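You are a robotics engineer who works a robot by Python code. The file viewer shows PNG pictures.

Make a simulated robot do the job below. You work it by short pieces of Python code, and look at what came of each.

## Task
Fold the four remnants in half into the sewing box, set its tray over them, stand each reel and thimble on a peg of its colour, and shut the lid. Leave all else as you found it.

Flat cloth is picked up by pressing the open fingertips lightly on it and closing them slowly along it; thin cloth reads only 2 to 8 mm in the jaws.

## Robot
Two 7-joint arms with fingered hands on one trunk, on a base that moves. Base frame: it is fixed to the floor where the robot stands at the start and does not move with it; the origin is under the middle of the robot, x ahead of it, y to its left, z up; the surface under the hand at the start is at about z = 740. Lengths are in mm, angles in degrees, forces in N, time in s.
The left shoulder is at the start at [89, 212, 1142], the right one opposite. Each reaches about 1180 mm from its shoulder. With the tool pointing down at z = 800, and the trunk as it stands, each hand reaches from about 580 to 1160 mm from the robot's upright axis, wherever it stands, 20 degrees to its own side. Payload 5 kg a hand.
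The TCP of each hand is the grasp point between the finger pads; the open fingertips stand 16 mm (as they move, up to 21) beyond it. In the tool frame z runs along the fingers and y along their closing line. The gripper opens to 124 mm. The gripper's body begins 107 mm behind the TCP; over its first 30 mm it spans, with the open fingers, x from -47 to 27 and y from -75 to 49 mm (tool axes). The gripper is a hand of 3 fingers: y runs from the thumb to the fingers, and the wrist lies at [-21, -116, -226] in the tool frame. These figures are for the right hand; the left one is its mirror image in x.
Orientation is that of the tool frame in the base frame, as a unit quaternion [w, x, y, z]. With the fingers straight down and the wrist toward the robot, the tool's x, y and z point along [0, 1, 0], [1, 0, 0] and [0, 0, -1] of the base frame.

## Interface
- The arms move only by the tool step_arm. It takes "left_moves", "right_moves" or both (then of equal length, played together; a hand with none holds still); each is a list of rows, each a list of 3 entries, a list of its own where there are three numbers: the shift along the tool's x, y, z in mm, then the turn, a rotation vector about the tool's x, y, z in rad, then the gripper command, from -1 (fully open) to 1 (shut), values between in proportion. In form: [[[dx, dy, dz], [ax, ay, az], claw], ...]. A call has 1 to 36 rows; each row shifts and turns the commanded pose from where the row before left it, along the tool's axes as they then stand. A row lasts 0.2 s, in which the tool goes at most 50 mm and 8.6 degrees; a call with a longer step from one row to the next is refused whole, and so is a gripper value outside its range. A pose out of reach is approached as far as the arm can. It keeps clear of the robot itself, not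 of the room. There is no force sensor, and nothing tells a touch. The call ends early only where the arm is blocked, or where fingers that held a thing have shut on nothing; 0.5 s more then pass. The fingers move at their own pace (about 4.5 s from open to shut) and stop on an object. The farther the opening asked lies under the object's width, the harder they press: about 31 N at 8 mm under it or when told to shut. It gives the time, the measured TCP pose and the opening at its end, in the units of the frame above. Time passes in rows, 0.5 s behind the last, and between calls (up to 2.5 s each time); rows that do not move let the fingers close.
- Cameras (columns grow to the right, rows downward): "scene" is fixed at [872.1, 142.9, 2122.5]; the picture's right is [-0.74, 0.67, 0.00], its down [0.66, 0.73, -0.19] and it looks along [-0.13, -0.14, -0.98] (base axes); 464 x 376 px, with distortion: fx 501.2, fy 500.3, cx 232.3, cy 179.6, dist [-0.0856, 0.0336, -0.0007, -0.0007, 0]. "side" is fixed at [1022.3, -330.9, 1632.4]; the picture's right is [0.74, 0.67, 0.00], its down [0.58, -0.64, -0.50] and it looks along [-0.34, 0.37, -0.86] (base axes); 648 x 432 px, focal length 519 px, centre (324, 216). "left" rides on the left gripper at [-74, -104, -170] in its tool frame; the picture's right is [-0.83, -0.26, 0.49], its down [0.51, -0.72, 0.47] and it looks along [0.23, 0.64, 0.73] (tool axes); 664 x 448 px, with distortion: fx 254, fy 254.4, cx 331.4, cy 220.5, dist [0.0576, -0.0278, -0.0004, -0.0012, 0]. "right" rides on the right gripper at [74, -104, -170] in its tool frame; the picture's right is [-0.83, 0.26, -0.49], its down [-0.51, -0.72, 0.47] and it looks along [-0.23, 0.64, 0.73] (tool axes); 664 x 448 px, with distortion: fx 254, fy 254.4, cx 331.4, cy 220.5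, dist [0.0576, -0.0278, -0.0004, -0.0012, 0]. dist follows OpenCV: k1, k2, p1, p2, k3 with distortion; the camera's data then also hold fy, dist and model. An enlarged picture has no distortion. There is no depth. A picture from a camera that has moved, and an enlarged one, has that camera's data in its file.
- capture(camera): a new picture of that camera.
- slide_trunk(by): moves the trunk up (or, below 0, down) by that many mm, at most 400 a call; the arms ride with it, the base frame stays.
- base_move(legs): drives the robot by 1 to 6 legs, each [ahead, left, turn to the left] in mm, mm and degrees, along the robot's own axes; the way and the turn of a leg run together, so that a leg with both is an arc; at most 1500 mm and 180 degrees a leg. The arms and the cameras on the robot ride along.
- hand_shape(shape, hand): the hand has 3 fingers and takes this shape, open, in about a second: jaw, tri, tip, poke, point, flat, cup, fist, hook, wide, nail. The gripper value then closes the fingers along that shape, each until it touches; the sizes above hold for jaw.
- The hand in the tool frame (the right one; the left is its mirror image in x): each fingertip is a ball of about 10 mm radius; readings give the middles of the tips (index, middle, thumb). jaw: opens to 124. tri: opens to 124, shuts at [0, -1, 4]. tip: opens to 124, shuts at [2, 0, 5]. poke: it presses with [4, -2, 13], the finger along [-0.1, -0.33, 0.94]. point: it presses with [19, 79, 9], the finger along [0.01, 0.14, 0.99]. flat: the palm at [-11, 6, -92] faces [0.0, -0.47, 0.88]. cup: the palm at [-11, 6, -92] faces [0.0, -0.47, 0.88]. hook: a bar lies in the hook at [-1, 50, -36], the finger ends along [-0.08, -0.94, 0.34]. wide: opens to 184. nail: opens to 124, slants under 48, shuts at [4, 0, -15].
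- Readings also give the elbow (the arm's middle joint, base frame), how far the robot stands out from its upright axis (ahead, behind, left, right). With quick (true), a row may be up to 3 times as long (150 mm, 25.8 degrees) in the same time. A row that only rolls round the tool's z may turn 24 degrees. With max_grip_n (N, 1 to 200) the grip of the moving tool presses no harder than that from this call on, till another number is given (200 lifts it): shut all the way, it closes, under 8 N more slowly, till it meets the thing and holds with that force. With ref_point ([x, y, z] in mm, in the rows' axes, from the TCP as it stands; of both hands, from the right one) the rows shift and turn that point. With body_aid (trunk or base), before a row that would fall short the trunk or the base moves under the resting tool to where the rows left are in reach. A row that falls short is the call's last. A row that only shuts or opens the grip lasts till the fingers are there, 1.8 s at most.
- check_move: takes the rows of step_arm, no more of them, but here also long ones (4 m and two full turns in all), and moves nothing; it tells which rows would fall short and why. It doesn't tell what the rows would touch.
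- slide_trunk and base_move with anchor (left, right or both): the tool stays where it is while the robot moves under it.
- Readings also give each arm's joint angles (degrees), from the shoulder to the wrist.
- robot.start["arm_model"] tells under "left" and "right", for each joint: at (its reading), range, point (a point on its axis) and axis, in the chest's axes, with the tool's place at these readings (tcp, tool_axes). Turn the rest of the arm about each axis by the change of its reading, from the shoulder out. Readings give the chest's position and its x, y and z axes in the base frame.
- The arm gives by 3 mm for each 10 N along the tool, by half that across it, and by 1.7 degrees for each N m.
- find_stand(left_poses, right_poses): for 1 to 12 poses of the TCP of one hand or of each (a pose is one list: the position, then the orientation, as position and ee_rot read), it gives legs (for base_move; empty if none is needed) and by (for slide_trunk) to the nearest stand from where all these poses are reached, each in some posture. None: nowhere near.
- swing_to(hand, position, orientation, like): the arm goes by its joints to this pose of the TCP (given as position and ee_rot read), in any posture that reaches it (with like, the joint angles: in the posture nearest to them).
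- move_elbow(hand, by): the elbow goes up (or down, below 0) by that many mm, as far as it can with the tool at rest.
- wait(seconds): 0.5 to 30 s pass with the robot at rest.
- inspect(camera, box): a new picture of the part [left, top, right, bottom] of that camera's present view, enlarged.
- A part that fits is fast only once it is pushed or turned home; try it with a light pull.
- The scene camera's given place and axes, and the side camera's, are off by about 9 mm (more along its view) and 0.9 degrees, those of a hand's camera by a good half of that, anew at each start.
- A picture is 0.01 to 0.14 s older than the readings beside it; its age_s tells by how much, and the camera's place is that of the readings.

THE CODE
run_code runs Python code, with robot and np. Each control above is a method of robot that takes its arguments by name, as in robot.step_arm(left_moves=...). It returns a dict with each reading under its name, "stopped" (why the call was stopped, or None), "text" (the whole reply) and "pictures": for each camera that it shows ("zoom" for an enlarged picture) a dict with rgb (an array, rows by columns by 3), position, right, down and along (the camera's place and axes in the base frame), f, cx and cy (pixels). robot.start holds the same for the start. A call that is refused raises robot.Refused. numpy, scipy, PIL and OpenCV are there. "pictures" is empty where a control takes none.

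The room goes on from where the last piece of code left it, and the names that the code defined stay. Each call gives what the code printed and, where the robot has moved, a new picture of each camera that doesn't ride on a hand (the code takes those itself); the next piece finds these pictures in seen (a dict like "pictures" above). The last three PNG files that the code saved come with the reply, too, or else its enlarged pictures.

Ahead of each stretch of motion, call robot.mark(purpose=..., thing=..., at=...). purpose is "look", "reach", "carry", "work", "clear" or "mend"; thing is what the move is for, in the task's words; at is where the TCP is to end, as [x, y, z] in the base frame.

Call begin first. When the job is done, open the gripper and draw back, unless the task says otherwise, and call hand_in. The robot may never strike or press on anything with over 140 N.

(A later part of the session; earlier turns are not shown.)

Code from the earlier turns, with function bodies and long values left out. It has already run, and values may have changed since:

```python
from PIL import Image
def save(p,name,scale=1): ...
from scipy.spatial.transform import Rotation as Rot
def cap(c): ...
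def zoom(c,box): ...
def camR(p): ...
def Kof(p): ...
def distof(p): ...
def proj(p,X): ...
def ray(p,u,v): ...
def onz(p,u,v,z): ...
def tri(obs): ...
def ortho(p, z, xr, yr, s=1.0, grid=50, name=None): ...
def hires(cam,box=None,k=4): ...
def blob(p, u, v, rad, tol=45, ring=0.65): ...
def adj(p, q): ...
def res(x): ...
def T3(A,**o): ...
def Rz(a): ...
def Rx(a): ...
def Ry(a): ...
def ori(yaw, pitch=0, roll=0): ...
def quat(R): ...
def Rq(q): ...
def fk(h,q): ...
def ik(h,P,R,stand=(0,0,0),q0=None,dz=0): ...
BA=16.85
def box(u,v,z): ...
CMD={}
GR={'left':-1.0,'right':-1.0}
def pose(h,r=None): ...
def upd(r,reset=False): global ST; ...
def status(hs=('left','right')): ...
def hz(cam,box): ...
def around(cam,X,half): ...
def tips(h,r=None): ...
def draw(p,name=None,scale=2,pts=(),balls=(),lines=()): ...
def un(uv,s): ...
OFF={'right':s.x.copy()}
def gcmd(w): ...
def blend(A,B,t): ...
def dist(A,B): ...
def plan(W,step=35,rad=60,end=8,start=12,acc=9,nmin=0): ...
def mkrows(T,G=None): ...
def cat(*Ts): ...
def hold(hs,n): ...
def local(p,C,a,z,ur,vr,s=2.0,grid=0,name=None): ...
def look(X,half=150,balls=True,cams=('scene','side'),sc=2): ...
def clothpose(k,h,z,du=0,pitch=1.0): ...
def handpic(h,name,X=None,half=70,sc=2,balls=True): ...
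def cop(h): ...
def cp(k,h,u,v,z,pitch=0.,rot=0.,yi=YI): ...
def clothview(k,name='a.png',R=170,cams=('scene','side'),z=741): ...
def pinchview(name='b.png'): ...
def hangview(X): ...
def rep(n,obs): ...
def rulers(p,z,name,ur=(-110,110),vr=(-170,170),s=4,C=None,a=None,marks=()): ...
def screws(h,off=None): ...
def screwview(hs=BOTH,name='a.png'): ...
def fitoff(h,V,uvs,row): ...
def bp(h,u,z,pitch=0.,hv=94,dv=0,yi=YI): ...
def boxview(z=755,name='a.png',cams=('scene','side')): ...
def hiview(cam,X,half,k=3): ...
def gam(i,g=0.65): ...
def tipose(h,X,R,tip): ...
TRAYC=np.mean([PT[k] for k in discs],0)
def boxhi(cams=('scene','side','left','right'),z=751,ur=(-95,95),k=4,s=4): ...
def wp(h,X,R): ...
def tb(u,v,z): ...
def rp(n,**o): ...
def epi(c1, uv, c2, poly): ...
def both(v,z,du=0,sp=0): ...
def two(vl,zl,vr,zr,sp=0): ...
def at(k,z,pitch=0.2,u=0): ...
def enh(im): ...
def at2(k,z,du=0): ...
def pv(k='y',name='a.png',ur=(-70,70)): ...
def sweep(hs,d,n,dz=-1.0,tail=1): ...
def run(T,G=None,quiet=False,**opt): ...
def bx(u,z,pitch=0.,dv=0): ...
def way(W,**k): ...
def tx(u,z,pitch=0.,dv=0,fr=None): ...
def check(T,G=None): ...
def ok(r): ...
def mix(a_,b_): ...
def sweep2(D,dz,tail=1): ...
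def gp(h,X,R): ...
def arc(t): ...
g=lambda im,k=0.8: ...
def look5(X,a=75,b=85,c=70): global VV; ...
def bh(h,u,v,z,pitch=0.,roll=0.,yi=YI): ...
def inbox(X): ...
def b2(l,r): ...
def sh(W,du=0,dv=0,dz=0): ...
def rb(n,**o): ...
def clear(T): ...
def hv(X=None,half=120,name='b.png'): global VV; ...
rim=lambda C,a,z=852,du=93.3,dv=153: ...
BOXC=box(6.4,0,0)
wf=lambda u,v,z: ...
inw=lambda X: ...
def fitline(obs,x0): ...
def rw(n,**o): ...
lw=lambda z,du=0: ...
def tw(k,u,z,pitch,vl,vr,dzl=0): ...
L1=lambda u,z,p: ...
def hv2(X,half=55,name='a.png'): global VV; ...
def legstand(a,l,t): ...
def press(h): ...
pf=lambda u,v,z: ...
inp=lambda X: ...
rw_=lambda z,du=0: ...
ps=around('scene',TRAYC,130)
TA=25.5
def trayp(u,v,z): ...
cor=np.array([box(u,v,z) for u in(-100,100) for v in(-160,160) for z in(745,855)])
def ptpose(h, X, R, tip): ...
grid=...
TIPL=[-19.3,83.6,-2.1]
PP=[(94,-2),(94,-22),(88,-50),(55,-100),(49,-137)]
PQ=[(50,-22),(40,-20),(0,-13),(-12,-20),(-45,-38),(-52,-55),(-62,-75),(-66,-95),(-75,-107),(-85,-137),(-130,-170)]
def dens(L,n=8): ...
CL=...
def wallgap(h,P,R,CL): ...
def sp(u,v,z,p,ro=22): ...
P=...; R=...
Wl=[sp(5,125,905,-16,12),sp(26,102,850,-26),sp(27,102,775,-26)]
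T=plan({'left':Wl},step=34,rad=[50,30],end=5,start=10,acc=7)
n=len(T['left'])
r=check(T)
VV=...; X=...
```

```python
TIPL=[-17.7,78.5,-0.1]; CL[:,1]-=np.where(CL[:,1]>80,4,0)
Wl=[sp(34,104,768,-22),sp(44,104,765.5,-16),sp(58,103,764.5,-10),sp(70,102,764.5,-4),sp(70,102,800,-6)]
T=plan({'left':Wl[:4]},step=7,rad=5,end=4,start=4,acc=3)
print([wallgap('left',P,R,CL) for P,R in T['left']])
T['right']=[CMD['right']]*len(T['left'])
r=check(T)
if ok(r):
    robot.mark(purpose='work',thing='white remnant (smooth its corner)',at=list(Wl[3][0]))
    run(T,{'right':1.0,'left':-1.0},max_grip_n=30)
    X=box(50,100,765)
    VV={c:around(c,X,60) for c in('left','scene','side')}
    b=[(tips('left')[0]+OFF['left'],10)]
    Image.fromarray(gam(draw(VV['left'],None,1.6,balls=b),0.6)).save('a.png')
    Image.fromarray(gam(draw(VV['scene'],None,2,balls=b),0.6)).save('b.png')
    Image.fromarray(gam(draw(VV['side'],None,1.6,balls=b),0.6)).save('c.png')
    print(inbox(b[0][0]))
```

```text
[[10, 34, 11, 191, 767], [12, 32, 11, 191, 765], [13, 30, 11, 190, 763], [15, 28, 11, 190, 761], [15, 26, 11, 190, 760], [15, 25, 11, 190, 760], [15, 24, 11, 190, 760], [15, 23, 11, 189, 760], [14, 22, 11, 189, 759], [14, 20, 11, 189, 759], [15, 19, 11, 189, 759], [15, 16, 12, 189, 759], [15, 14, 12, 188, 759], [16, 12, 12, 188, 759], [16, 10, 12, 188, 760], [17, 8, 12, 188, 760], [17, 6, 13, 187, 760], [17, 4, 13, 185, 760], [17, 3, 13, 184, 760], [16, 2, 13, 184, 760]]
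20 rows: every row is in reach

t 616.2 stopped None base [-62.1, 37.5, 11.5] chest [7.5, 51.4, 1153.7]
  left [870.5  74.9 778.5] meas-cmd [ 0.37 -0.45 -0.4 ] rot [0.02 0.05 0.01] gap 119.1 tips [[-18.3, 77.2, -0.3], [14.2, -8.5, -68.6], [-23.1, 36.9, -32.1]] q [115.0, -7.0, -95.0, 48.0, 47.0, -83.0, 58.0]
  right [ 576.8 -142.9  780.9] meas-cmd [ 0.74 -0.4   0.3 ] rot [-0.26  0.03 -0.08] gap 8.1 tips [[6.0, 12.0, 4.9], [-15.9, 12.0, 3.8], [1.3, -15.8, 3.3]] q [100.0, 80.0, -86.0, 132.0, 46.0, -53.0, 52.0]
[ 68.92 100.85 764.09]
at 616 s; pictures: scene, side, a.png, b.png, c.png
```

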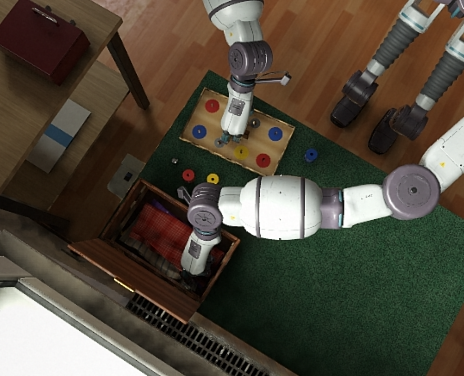

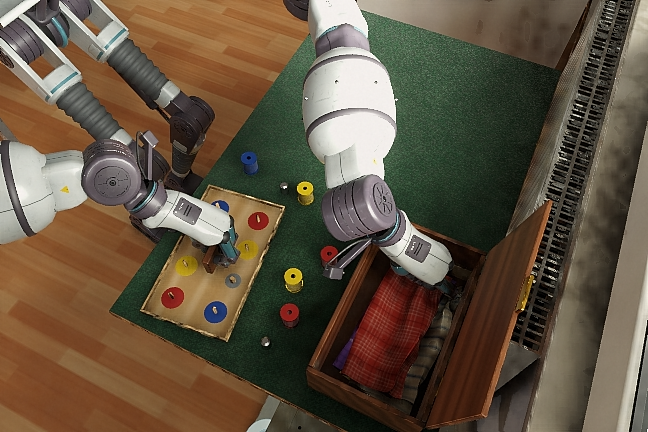

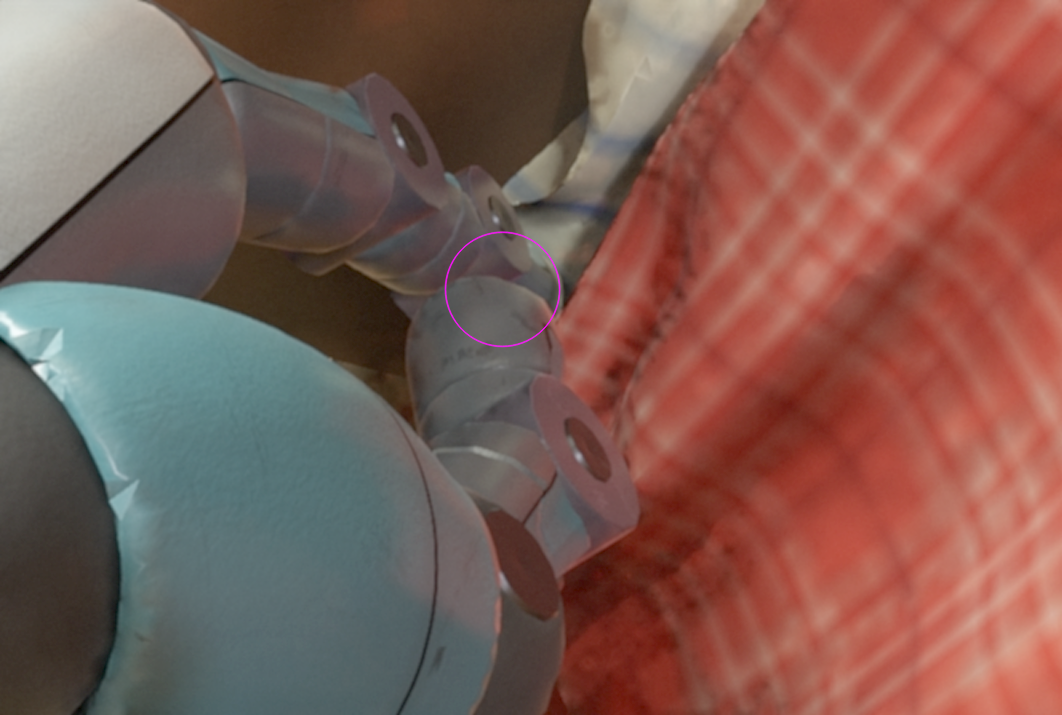

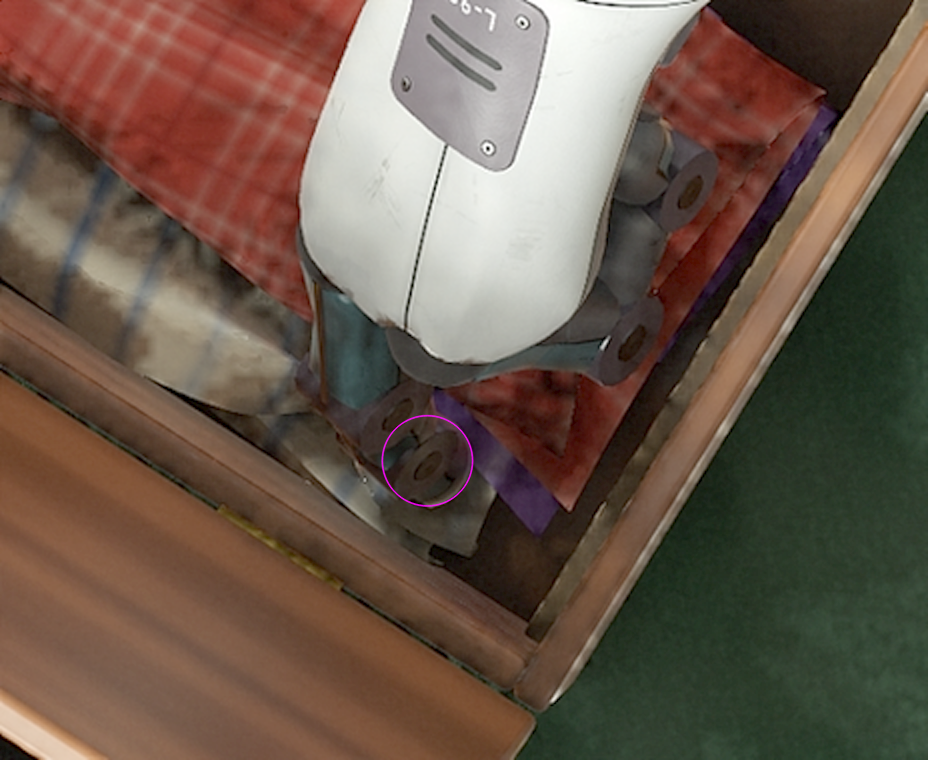

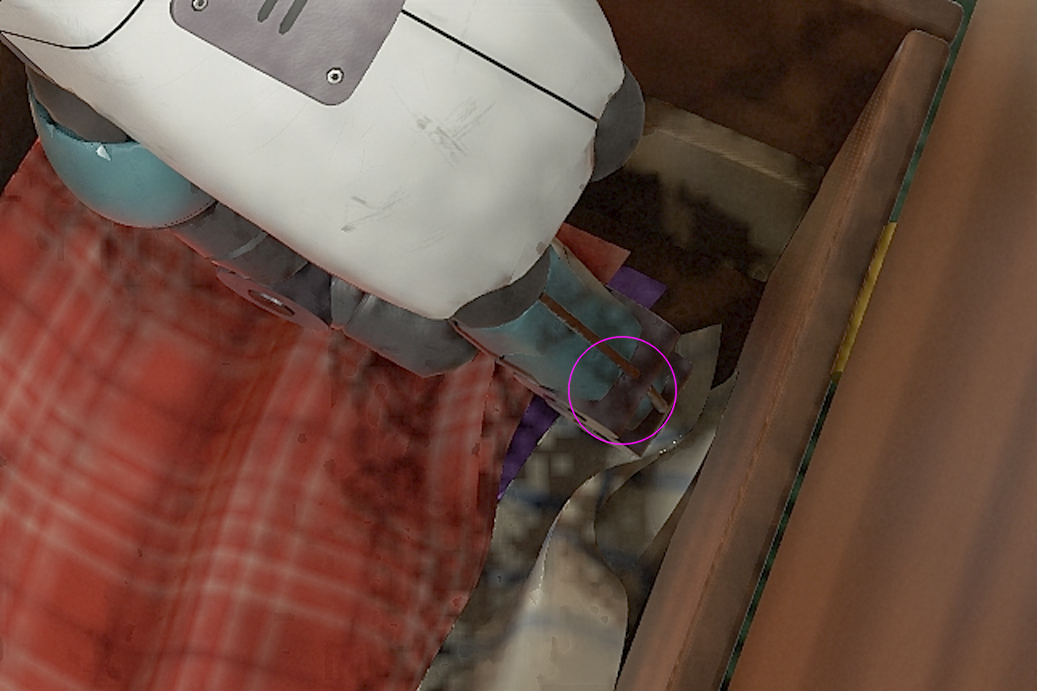

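```python
Wl=[sp(67,102,785,-4),sp(50,102,880,-6),sp(20,150,925,-4,10),wp('left',box(-110,270,950),ori(BA-25,10))]
T=plan({'left':Wl},step=36,rad=[10,40,50],end=8,start=6,acc=8)
print([wallgap('left',P,R,CL) for P,R in T['left'][:10]])
r=check(T)
if ok(r):
    robot.mark(purpose='clear',thing='white remnant',at=list(Wl[-1][0]))
    run(T)
    HB={n:hiview(n,cor,0,5) for n in('scene','side')}
    Image.fromarray(np.vstack([gam(local(HB[n],BOXC,BA,852,(-105,105),(-165,165),3.6)) for n in HB])).save('a.png')
    Image.fromarray(np.vstack([gam(local(HB[n],BOXC,BA,765,(-105,105),(-165,165),3.6,grid=25)) for n in HB])).save('b.png')
```

```text
[[17, 3, 13, 186, 767], [17, 5, 13, 191, 780], [23, 8, 17, 198, 800], [30, 13, 20, 209, 827], [54, 24, 36, 223, 860], [73, 51, 49, 247, 890], [85, 79, 64, 277, 914], [93, 101, 78, 301, 930], [97, 116, 87, 316, 939], [101, 129, 97, 330, 947]]
15 rows: every row is in reach

t 619.6 stopped None base [-62.1, 37.5, 11.5] chest [7.6, 51.5, 1152.8]
  left [729.3 191.5 951.9] meas-cmd [ 0.87  0.72 -0.5 ] rot [-0.19  0.01  0.07] gap 119.1 tips [[-18.3, 77.2, -0.3], [14.2, -8.5, -68.6], [-23.1, 36.9, -32.1]] q [117.0, 37.0, -80.0, 108.0, 49.0, -68.0, 57.0]
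at 620 s; pictures: scene, side, a.png, b.png
```

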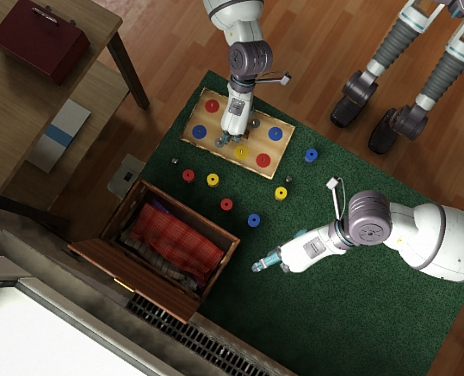

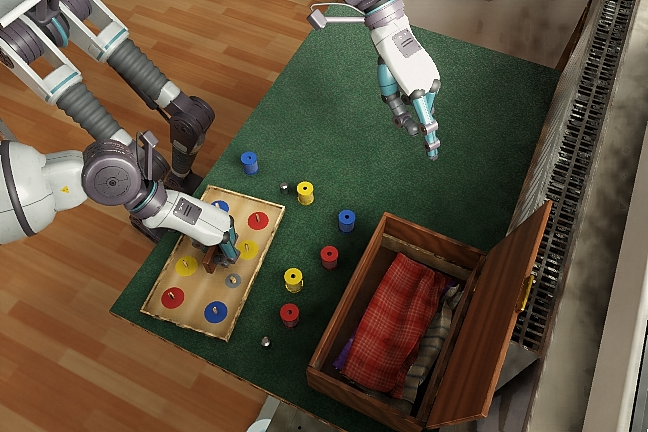

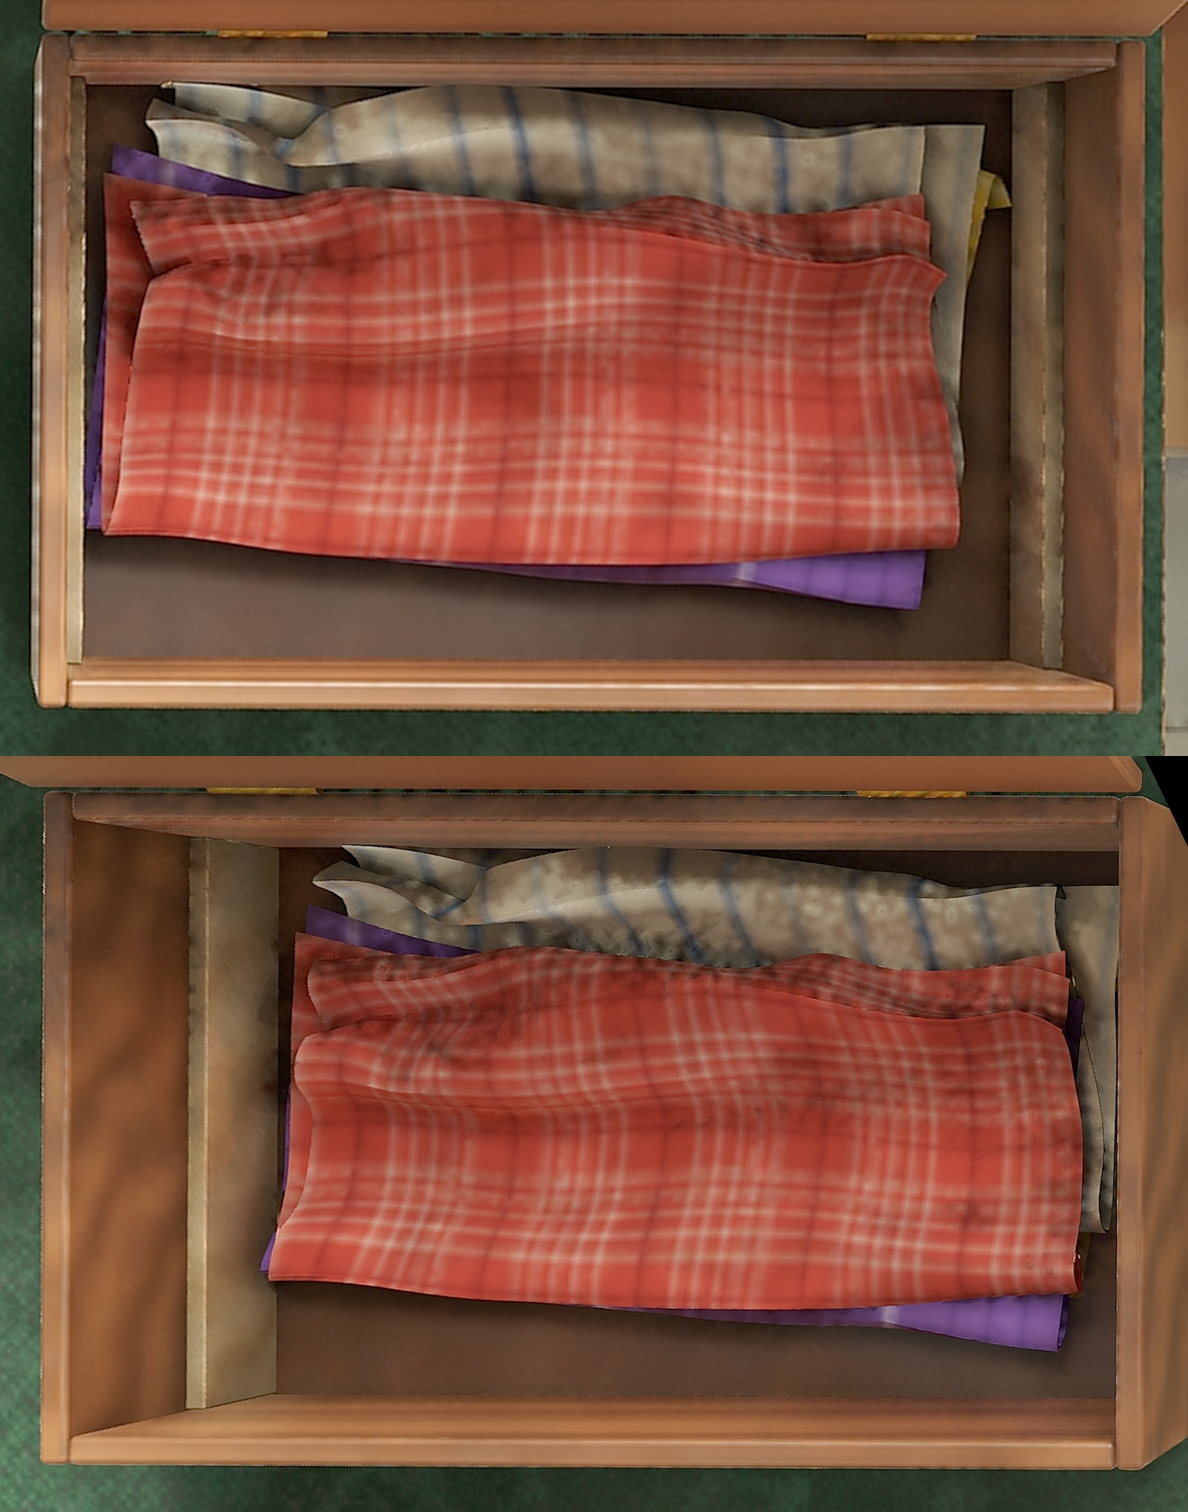

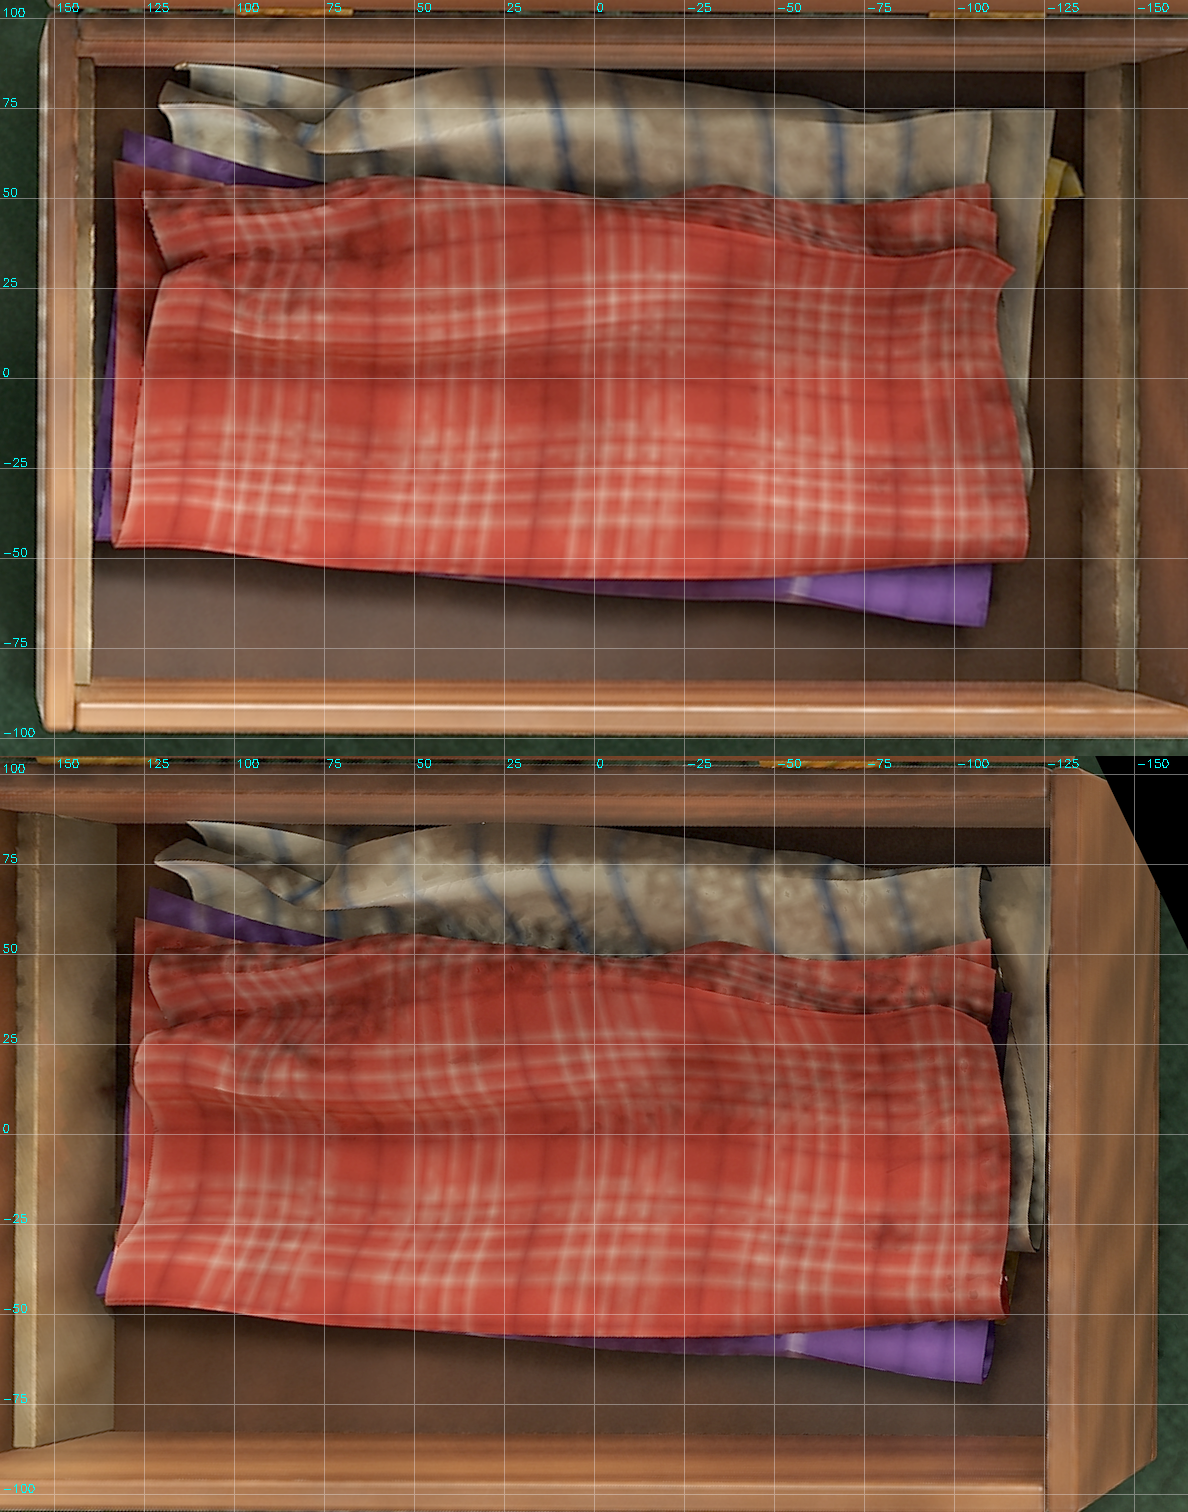

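```python
from scipy.ndimage import map_coordinates
from scipy.optimize import least_squares
DISC={'Rn':(-42.8,-99.6,'r'),'Yn':(-47.8,-33.9,'y'),'Gn':(-47.8,33.9,'g'),'Bn':(-42.8,99.6,'b'),'Bf':(42.8,-99.6,'b'),'Gf':(47.8,-33.9,'g'),'Yf':(47.8,33.9,'y'),'Rf':(42.8,99.6,'r')}
DR={'r':20.9,'y':20.9,'b':20.9,'g':14.9}
def samp(p,X):
    uv=proj(p,X); im=np.asarray(p['rgb']).astype(np.float32)
    return np.stack([map_coordinates(im[...,c],[uv[...,1],uv[...,0]],order=1,cval=np.nan) for c in range(3)],-1)
def TR(t): return Rz(t[3])@Ry(t[4])@Rx(t[5])
def tpt(t,L): return np.array(t[:3])+np.asarray(L,float)@TR(t).T
def chrom(c): return c/(c.sum(-1,keepdims=True)+12)
def iscol(c,k):
    n=chrom(c); r,g,b=n[...,0],n[...,1],n[...,2]
    if k=='r': return (r>0.52)&(g<0.24)
    if k=='y': return (b<0.13)&(g>0.36)&(r>0.4)
    if k=='b': return (b>0.45)
    if k=='g': return (abs(r-b)<0.09)&(abs(g-0.325)<0.03)
    if k=='w': return (r>0.36)&(r<0.52)&(g>0.29)&(g<0.37)&(b>0.14)&(b<0.29)
def discedges(p,t,w=4,names=None):
    out=[]; a=np.radians(np.arange(0,360,6)); d=np.arange(-w,w+0.01,0.1)
    for nm,(u,v,k) in DISC.items():
        if names and nm not in names: continue
        rr=DR[k]+d; L=np.stack([u+np.outer(np.cos(a),rr),v+np.outer(np.sin(a),rr),np.zeros((len(a),len(d)))],-1)
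        X=tpt(t,L); C=samp(p,X)
        for i in range(len(a)):
            c=C[i]
            if np.isnan(c).any(): continue
            ci,co=c[:5].mean(0),c[-5:].mean(0)
            if not(iscol(ci,k) and iscol(co,'w')): continue
            e=(co-ci); s=((c-ci)@e)/(e@e); j=np.where((s[:-1]<0.5)&(s[1:]>=0.5))[0]
            if len(j)!=1: continue
            j=j[0]; f=(0.5-s[j])/(s[j+1]-s[j]); out.append((nm,ray(p,*proj(p,X[i,j]*(1-f)+X[i,j+1]*f))))
    return out
def trayfit(ps,t0,free=(0,1,2,3,4,5),ws=(6,3,2),names=None,quiet=False):
    t=np.array(t0,float); free=list(free)
    for w in ws:
        E=[(p,discedges(p,t,w,names)) for p in ps]
        def res(x):
            tt=t.copy(); tt[free]=x[:len(free)]; R=TR(tt); o=[]
            for p,e in E:
                if not e: continue
                D=np.array([x_[1] for x_ in e])@R; O=(p['position']-tt[:3])@R; Q=O+D*(-O[2]/D[:,2])[:,None]
                c=np.array([DISC[x_[0]][:2] for x_ in e]); r0=np.array([DR[DISC[x_[0]][2]] for x_ in e])
                o.append(np.linalg.norm(Q[:,:2]-c,axis=1)-r0-x[-1])
            return np.concatenate(o)
        s=least_squares(res,np.r_[t[free],0],loss='soft_l1',f_scale=0.3); t[free]=s.x[:-1]
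    if not quiet: print('tray',t.round(2),'dr',round(s.x[-1],2),'rms',round(float(np.sqrt((s.fun**2).mean())),2),[(p.get('cam'),{n:sum(x[0]==n for x in e) for n in DISC if any(x[0]==n for x in e)}) for p,e in E])
    return t
def traycor(t,m=0): return tpt(t,[[u,v,8] for u,v in[(-83.7-m,-143.4-m),(-83.7-m,143.4+m),(83.7+m,143.4+m),(83.7+m,-143.4-m),(-83.7-m,-143.4-m)]])
t0=[TRAYC[0],TRAYC[1],745.88,TA,0,0]
print('before grip'); trayfit([ps],t0,free=(0,1,3))
t0[3]-=2
HT={n:hiview(n,traycor(t0,10),0,4) for n in('scene','side')}
tt=trayfit(list(HT.values()),t0,ws=(8,5,3,2))
for n in HT: trayfit([HT[n]],tt,free=(0,1,3))
Image.fromarray(np.vstack([gam(local(HT[n],tt[:2],tt[3],tt[2]+7,(-100,100),(-160,160),3.6),0.8) for n in HT])).save('a.png')
```

```text
before grip
tray [ 576.67 -149.55  745.88   25.51    0.      0.  ] dr -0.07 rms 0.12 [('scene', {'Rn': 60, 'Yn': 60, 'Gn': 60, 'Bn': 60, 'Bf': 60, 'Gf': 60, 'Yf': 60, 'Rf': 60})]
tray [ 576.55 -150.1   746.07   23.87    0.11    0.04] dr -0.09 rms 0.12 [('scene', {'Rn': 60, 'Gn': 60, 'Bn': 60, 'Bf': 60, 'Gf': 46, 'Yf': 60, 'Rf': 60}), ('side', {'Rn': 60, 'Yn': 60, 'Gn': 5, 'Bn': 28, 'Bf': 60, 'Gf': 60, 'Yf': 51, 'Rf': 60})]
tray [ 576.55 -150.08  746.07   23.86    0.11    0.04] dr -0.08 rms 0.11 [('scene', {'Rn': 60, 'Gn': 60, 'Bn': 60, 'Bf': 60, 'Gf': 46, 'Yf': 60, 'Rf': 60})]
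tray [ 576.55 -150.13  746.07   23.89    0.11    0.04] dr -0.09 rms 0.13 [('side', {'Rn': 60, 'Yn': 60, 'Gn': 4, 'Bn': 28, 'Bf': 60, 'Gf': 60, 'Yf': 51, 'Rf': 60})]
at 620 s; pictures: a.png
```

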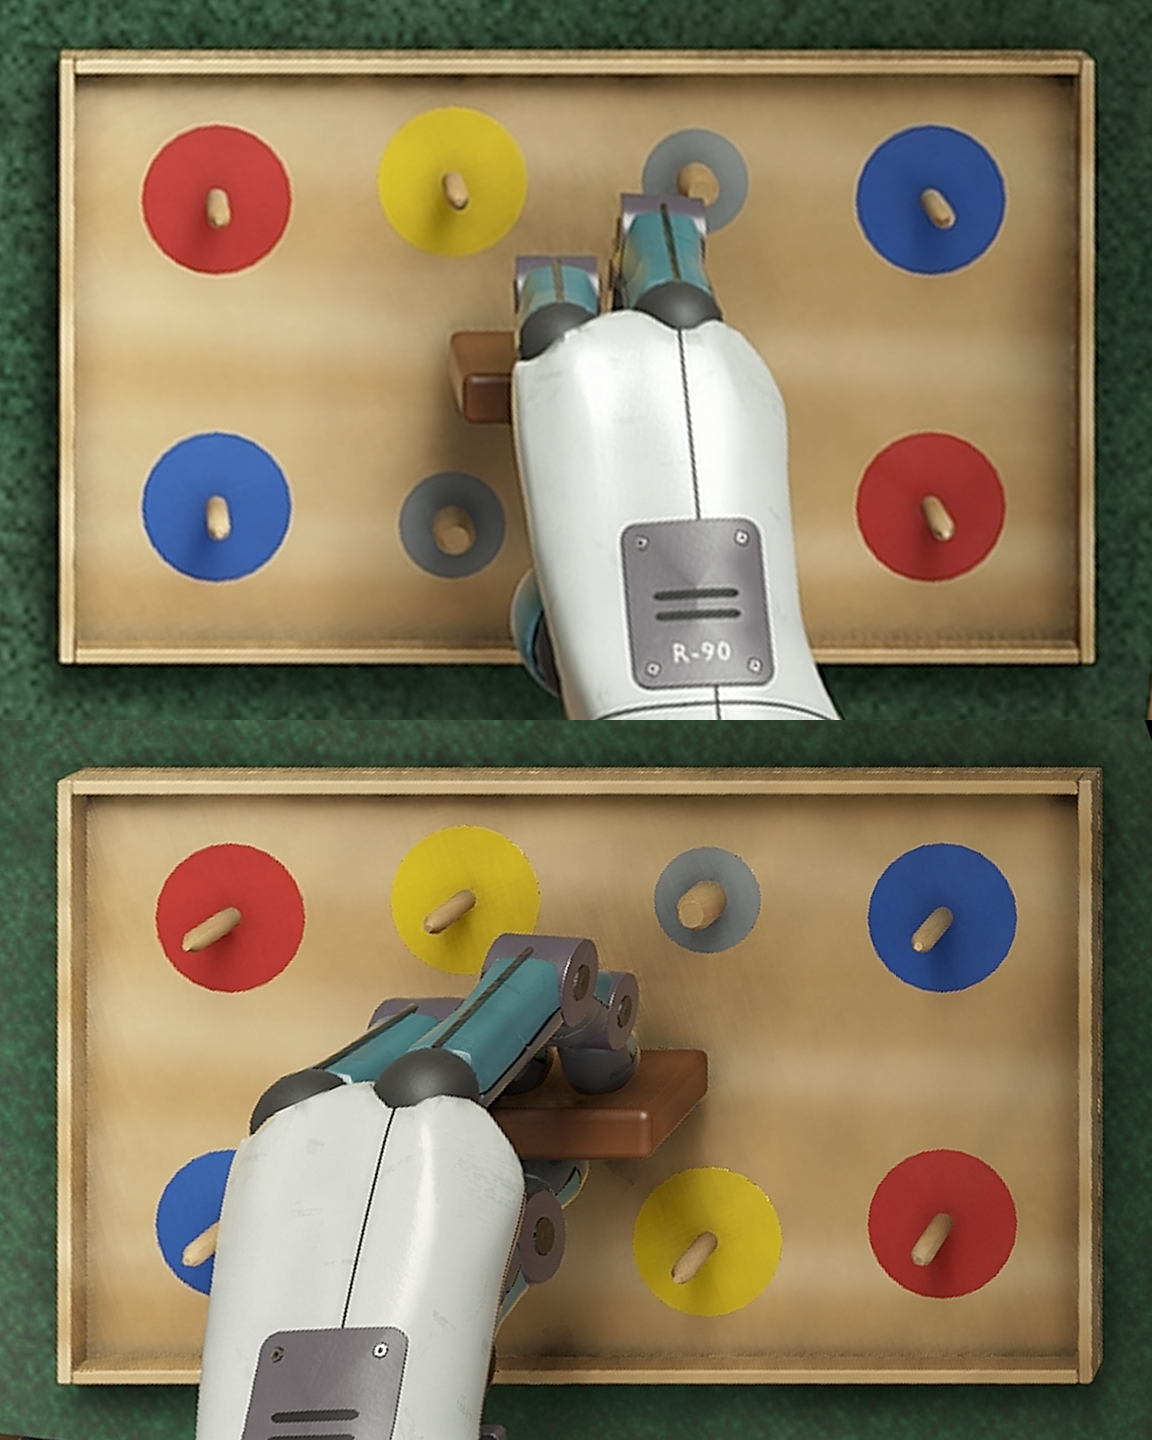

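```python
def trayrel(t,h='right'):
    P,R=CMD[h]; return (R.T@(np.array(t[:3])-P),R.T@TR(t))
def trayof(rel,W):
    P,R=W; X=P+R@rel[0]; M=R@rel[1]; a=Rot.from_matrix(M).as_euler('ZYX',degrees=True); return np.r_[X,a]
def handfor(rel,t):
    R=TR(t)@rel[1].T; return (np.array(t[:3])-R@rel[0],R)
def traylook(t,cams=('scene','side'),k=4,name='a.png',ws=(8,5,3,2),**kw):
    global HT
    HT={n:hiview(n,traycor(t,14),0,k) for n in cams}
    t=trayfit(list(HT.values()),t,ws=ws,**kw)
    return t
print(Rot.from_matrix(Rz(10)@Ry(3)@Rx(2)).as_euler('ZYX',degrees=True))
REL=trayrel(tt)
P,R=CMD['right']
T=plan({'right':[(P+[0,0,70],R)]},step=22,end=6,start=4,acc=5)
r=check(T)
if ok(r):
    robot.mark(purpose='carry',thing='tray',at=list(box(0,0,829)))
    run(T)
    tt=traylook(trayof(REL,CMD['right'])); print('expected',trayof(REL,CMD['right']))
```

```text
[10.  3.  2.]
8 rows: every row is in reach

t 621.6 stopped None base [-62.1, 37.5, 11.5] chest [7.7, 51.4, 1152.8]
  right [ 576.7 -142.9  851.7] meas-cmd [ 0.64 -0.4   1.1 ] rot [-0.26  0.03 -0.08] gap 8.1 tips [[6.0, 12.0, 4.9], [-16.9, 12.2, 3.6], [-1.0, -15.2, 3.3]] q [105.0, 82.0, -80.0, 134.0, 56.0, -58.0, 47.0]
tray [ 576.55 -150.19  816.3    24.3     0.65    0.33] dr -0.08 rms 0.11 [('scene', {'Rn': 60, 'Gn': 60, 'Bn': 60, 'Bf': 60, 'Gf': 45, 'Yf': 60, 'Rf': 60}), ('side', {'Rn': 60, 'Yn': 60, 'Gn': 2, 'Bn': 21, 'Bf': 60, 'Gf': 60, 'Yf': 51, 'Rf': 60})]
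expected [ 576.55 -150.1   816.07   23.87    0.11    0.04]
at 622 s; pictures: scene, side, 1443_zoom.png, 1444_zoom.png, 1445_zoom.png
```

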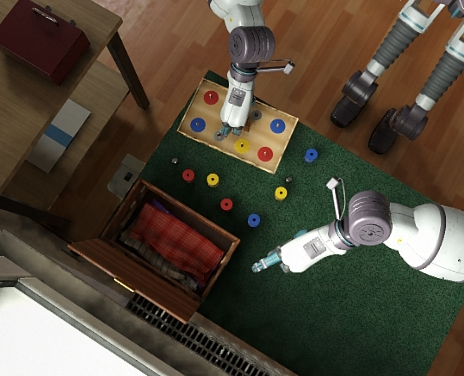

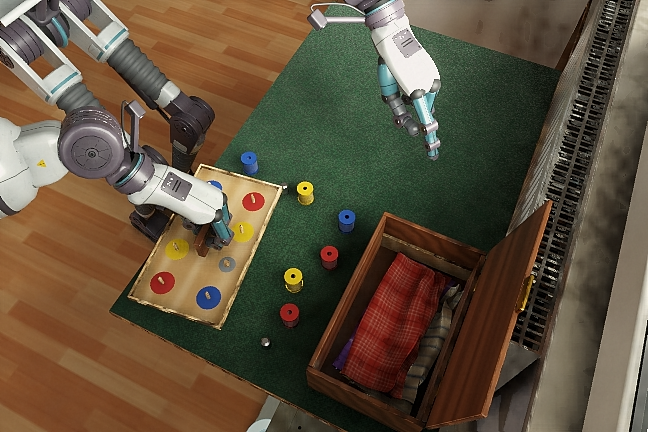

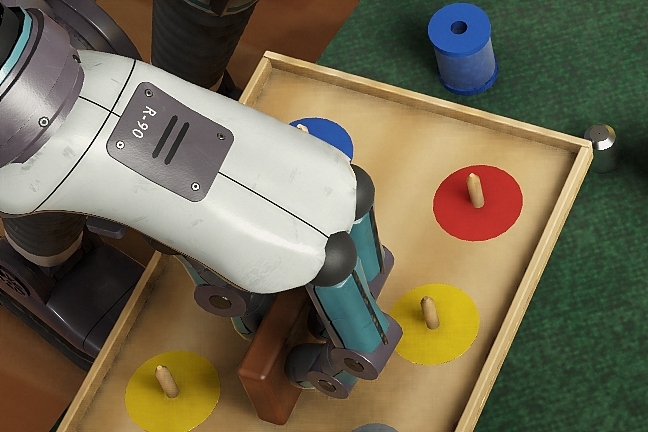

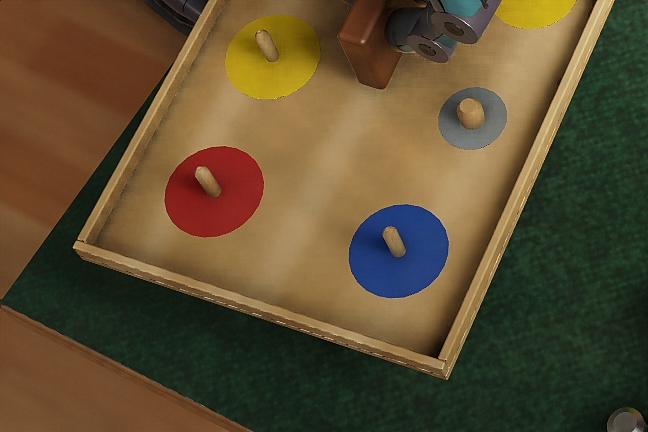

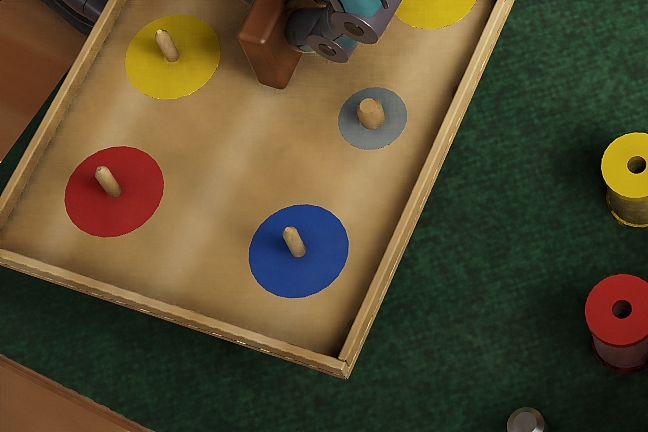

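```python
BOXC=box(1.1,0.3,0); BA=16.52
def corners4(views,z,C=None,a=None,hu=85.8,hv_=145.2,r=14,s=12,name='a.png'):
    C=BOXC if C is None else C; a=BA if a is None else a; rows=[]
    for p in views:
        row=[]
        for su,sv in[(1,1),(1,-1),(-1,1),(-1,-1)]:
            u0,v0=su*hu,sv*hv_
            im=gam(local(p,C,a,z,(u0-r,u0+r),(v0-r,v0+r),s),0.7)[:2*r*s-2,:2*r*s-2].copy(); c=r*s
            for k in range(0,2*r*s,8):
                im[k:k+3,c]=(0,255,255); im[c,k:k+3]=(0,255,255)
            im[:2]=255; im[:,:2]=255; row.append(im)
        rows.append(np.hstack(row))
    Image.fromarray(np.vstack(rows)).save(name)
V2=[]
rows=[]
corners4([HB['scene'],HB['side']],852)
pl=hiview('left',cor,0,4); draw(pl,'b.png',1,lines=[[box(u,v,852) for u,v in[(-85.8,-145.2),(-85.8,145.2),(85.8,145.2),(85.8,-145.2),(-85.8,-145.2)]]])
corners4(list(HT.values()),tt[2]+7,tt[:2],tt[3],84,143.7,name='c.png')
```

```text
at 622 s; pictures: a.png, b.png, c.png
```

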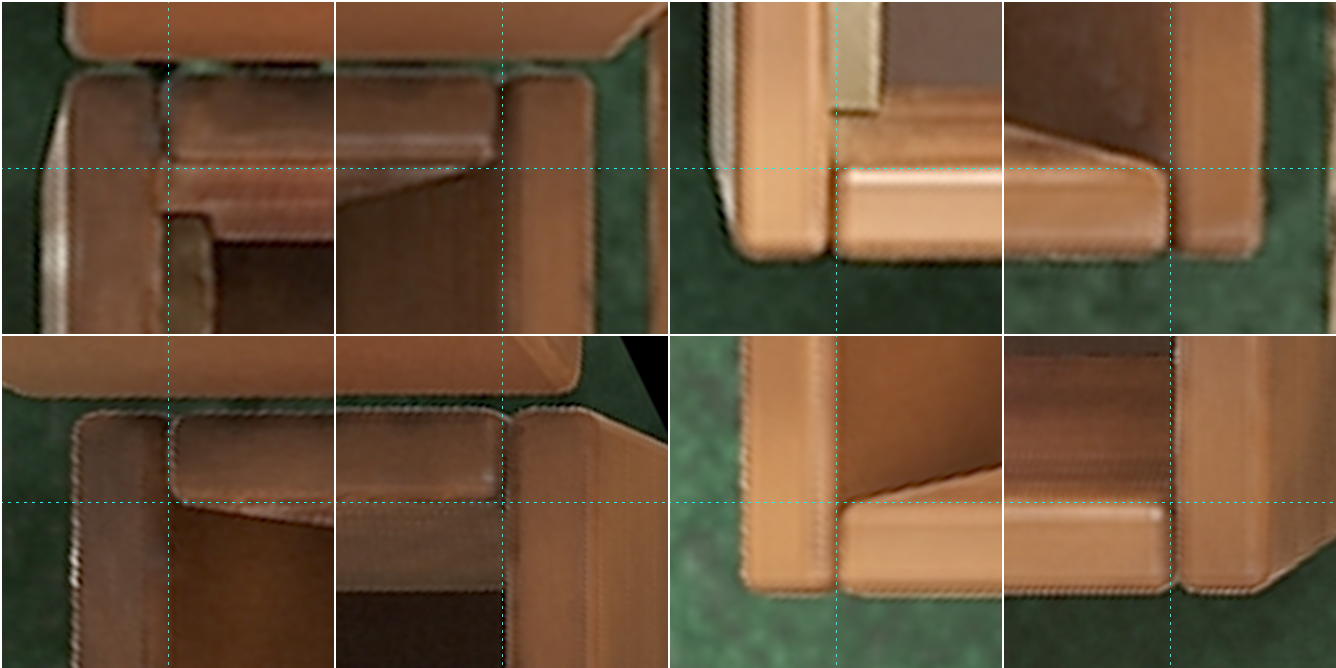

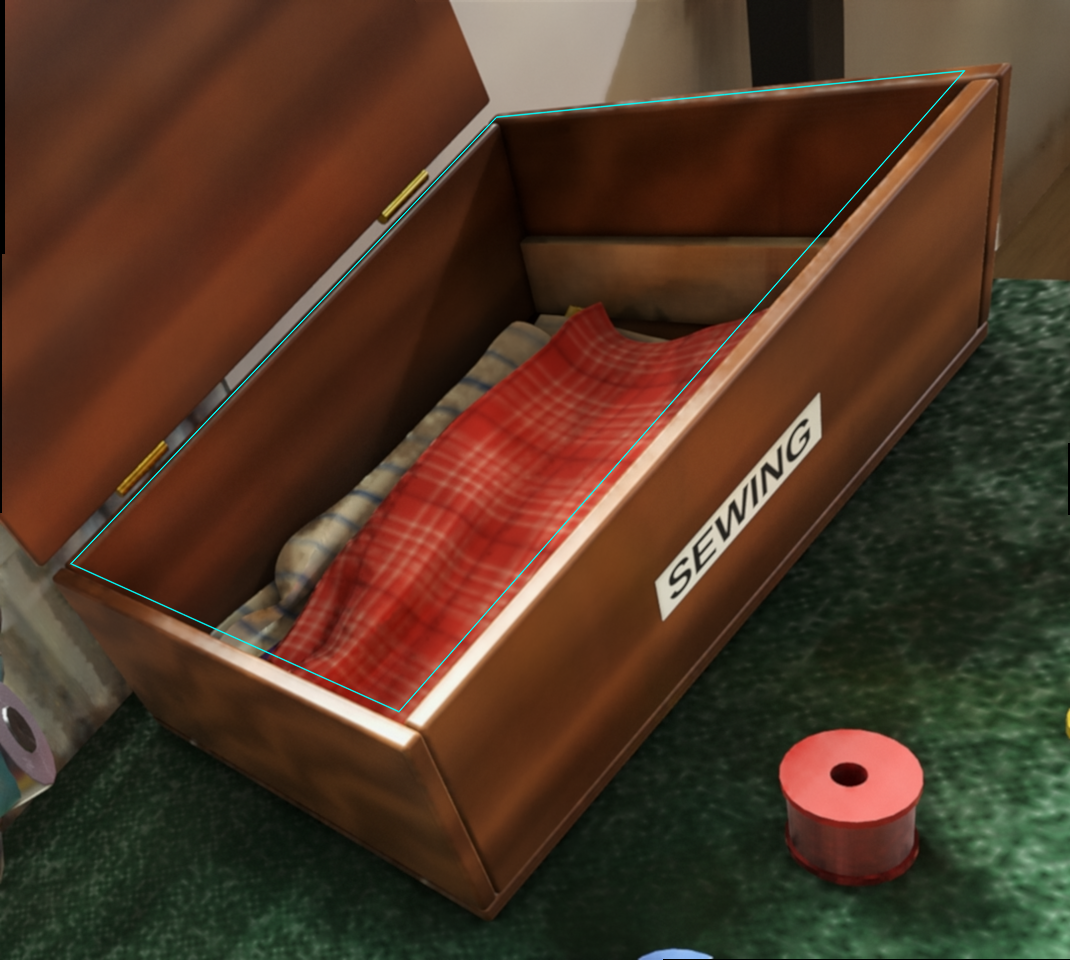

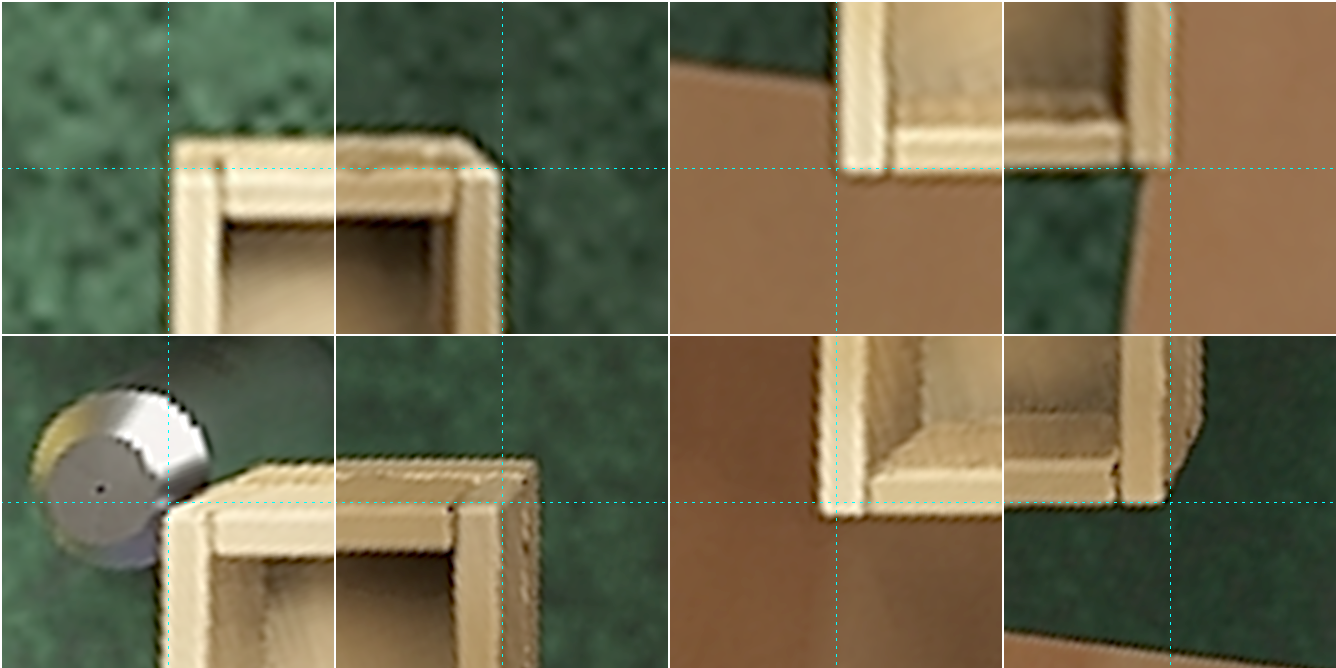

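```python
REL=trayrel(tt)
def tbox(u,v,z,a=0,p=0,r=0): return np.r_[box(u,v,z),BA+a,p,r]
W=[handfor(REL,np.r_[trayp(25,0,882),23,0.3,0.2]),handfor(REL,tbox(-12,0,884)),handfor(REL,tbox(0,0,867))]
T=plan({'right':W},step=32,rad=[45,12],end=4,start=6,acc=5)
for w in T['right']:
    t=trayof(REL,w); c=np.array([inbox(x) for x in traycor(t)]); print(round(c[:,0].max()),round(t[2]-6),end=' | ')
r=check(T)
if ok(r):
    run(T)
    tt=traylook(trayof(REL,CMD['right']),ws=(9,6,3,2)); print('expected',trayof(REL,CMD['right'])); print('in box',inbox(tt[:3]),tt[3]-BA)
    Image.fromarray(np.vstack([gam(local(HT[n],BOXC,BA,tt[2]+7,(-105,105),(-165,165),3.4)) for n in HT])).save('a.png')
```

```text
-251 815 | -248 824 | -243 837 | -235 854 | -219 869 | -194 876 | -165 876 | -136 877 | -107 877 | -78 877 | -49 877 | -21 877 | 3 878 | 25 878 | 43 878 | 58 878 | 70 876 | 78 869 | 82 864 | 84 861 | 20 rows: every row is in reach

t 626.0 stopped None base [-62.1, 37.5, 11.5] chest [7.9, 51.5, 1153.2]
  right [913.  -25.1 901.5] meas-cmd [0.74 0.26 0.21] rot [-0.13 -0.23  0.25] gap 8.1 tips [[6.0, 12.0, 4.9], [-16.9, 12.2, 3.6], [-1.0, -15.2, 3.3]] q [115.0, 44.0, -79.0, 82.0, 63.0, -62.0, 34.0]
tray [911.61 -32.25 864.6   17.05  -0.18  -0.03] dr -0.07 rms 0.18 [('scene', {'Rn': 47, 'Gn': 60, 'Bn': 60, 'Bf': 60, 'Gf': 16, 'Yf': 57, 'Rf': 60}), ('side', {'Rn': 60, 'Yn': 60, 'Gn': 19, 'Bf': 60, 'Gf': 60, 'Yf': 12, 'Rf': 34})]
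expected [912.14 -33.13 867.    16.52   0.     0.  ]
in box [ -0.25   0.99 864.6 ] 0.5260972077550825
at 626 s; pictures: scene, side, a.png
```

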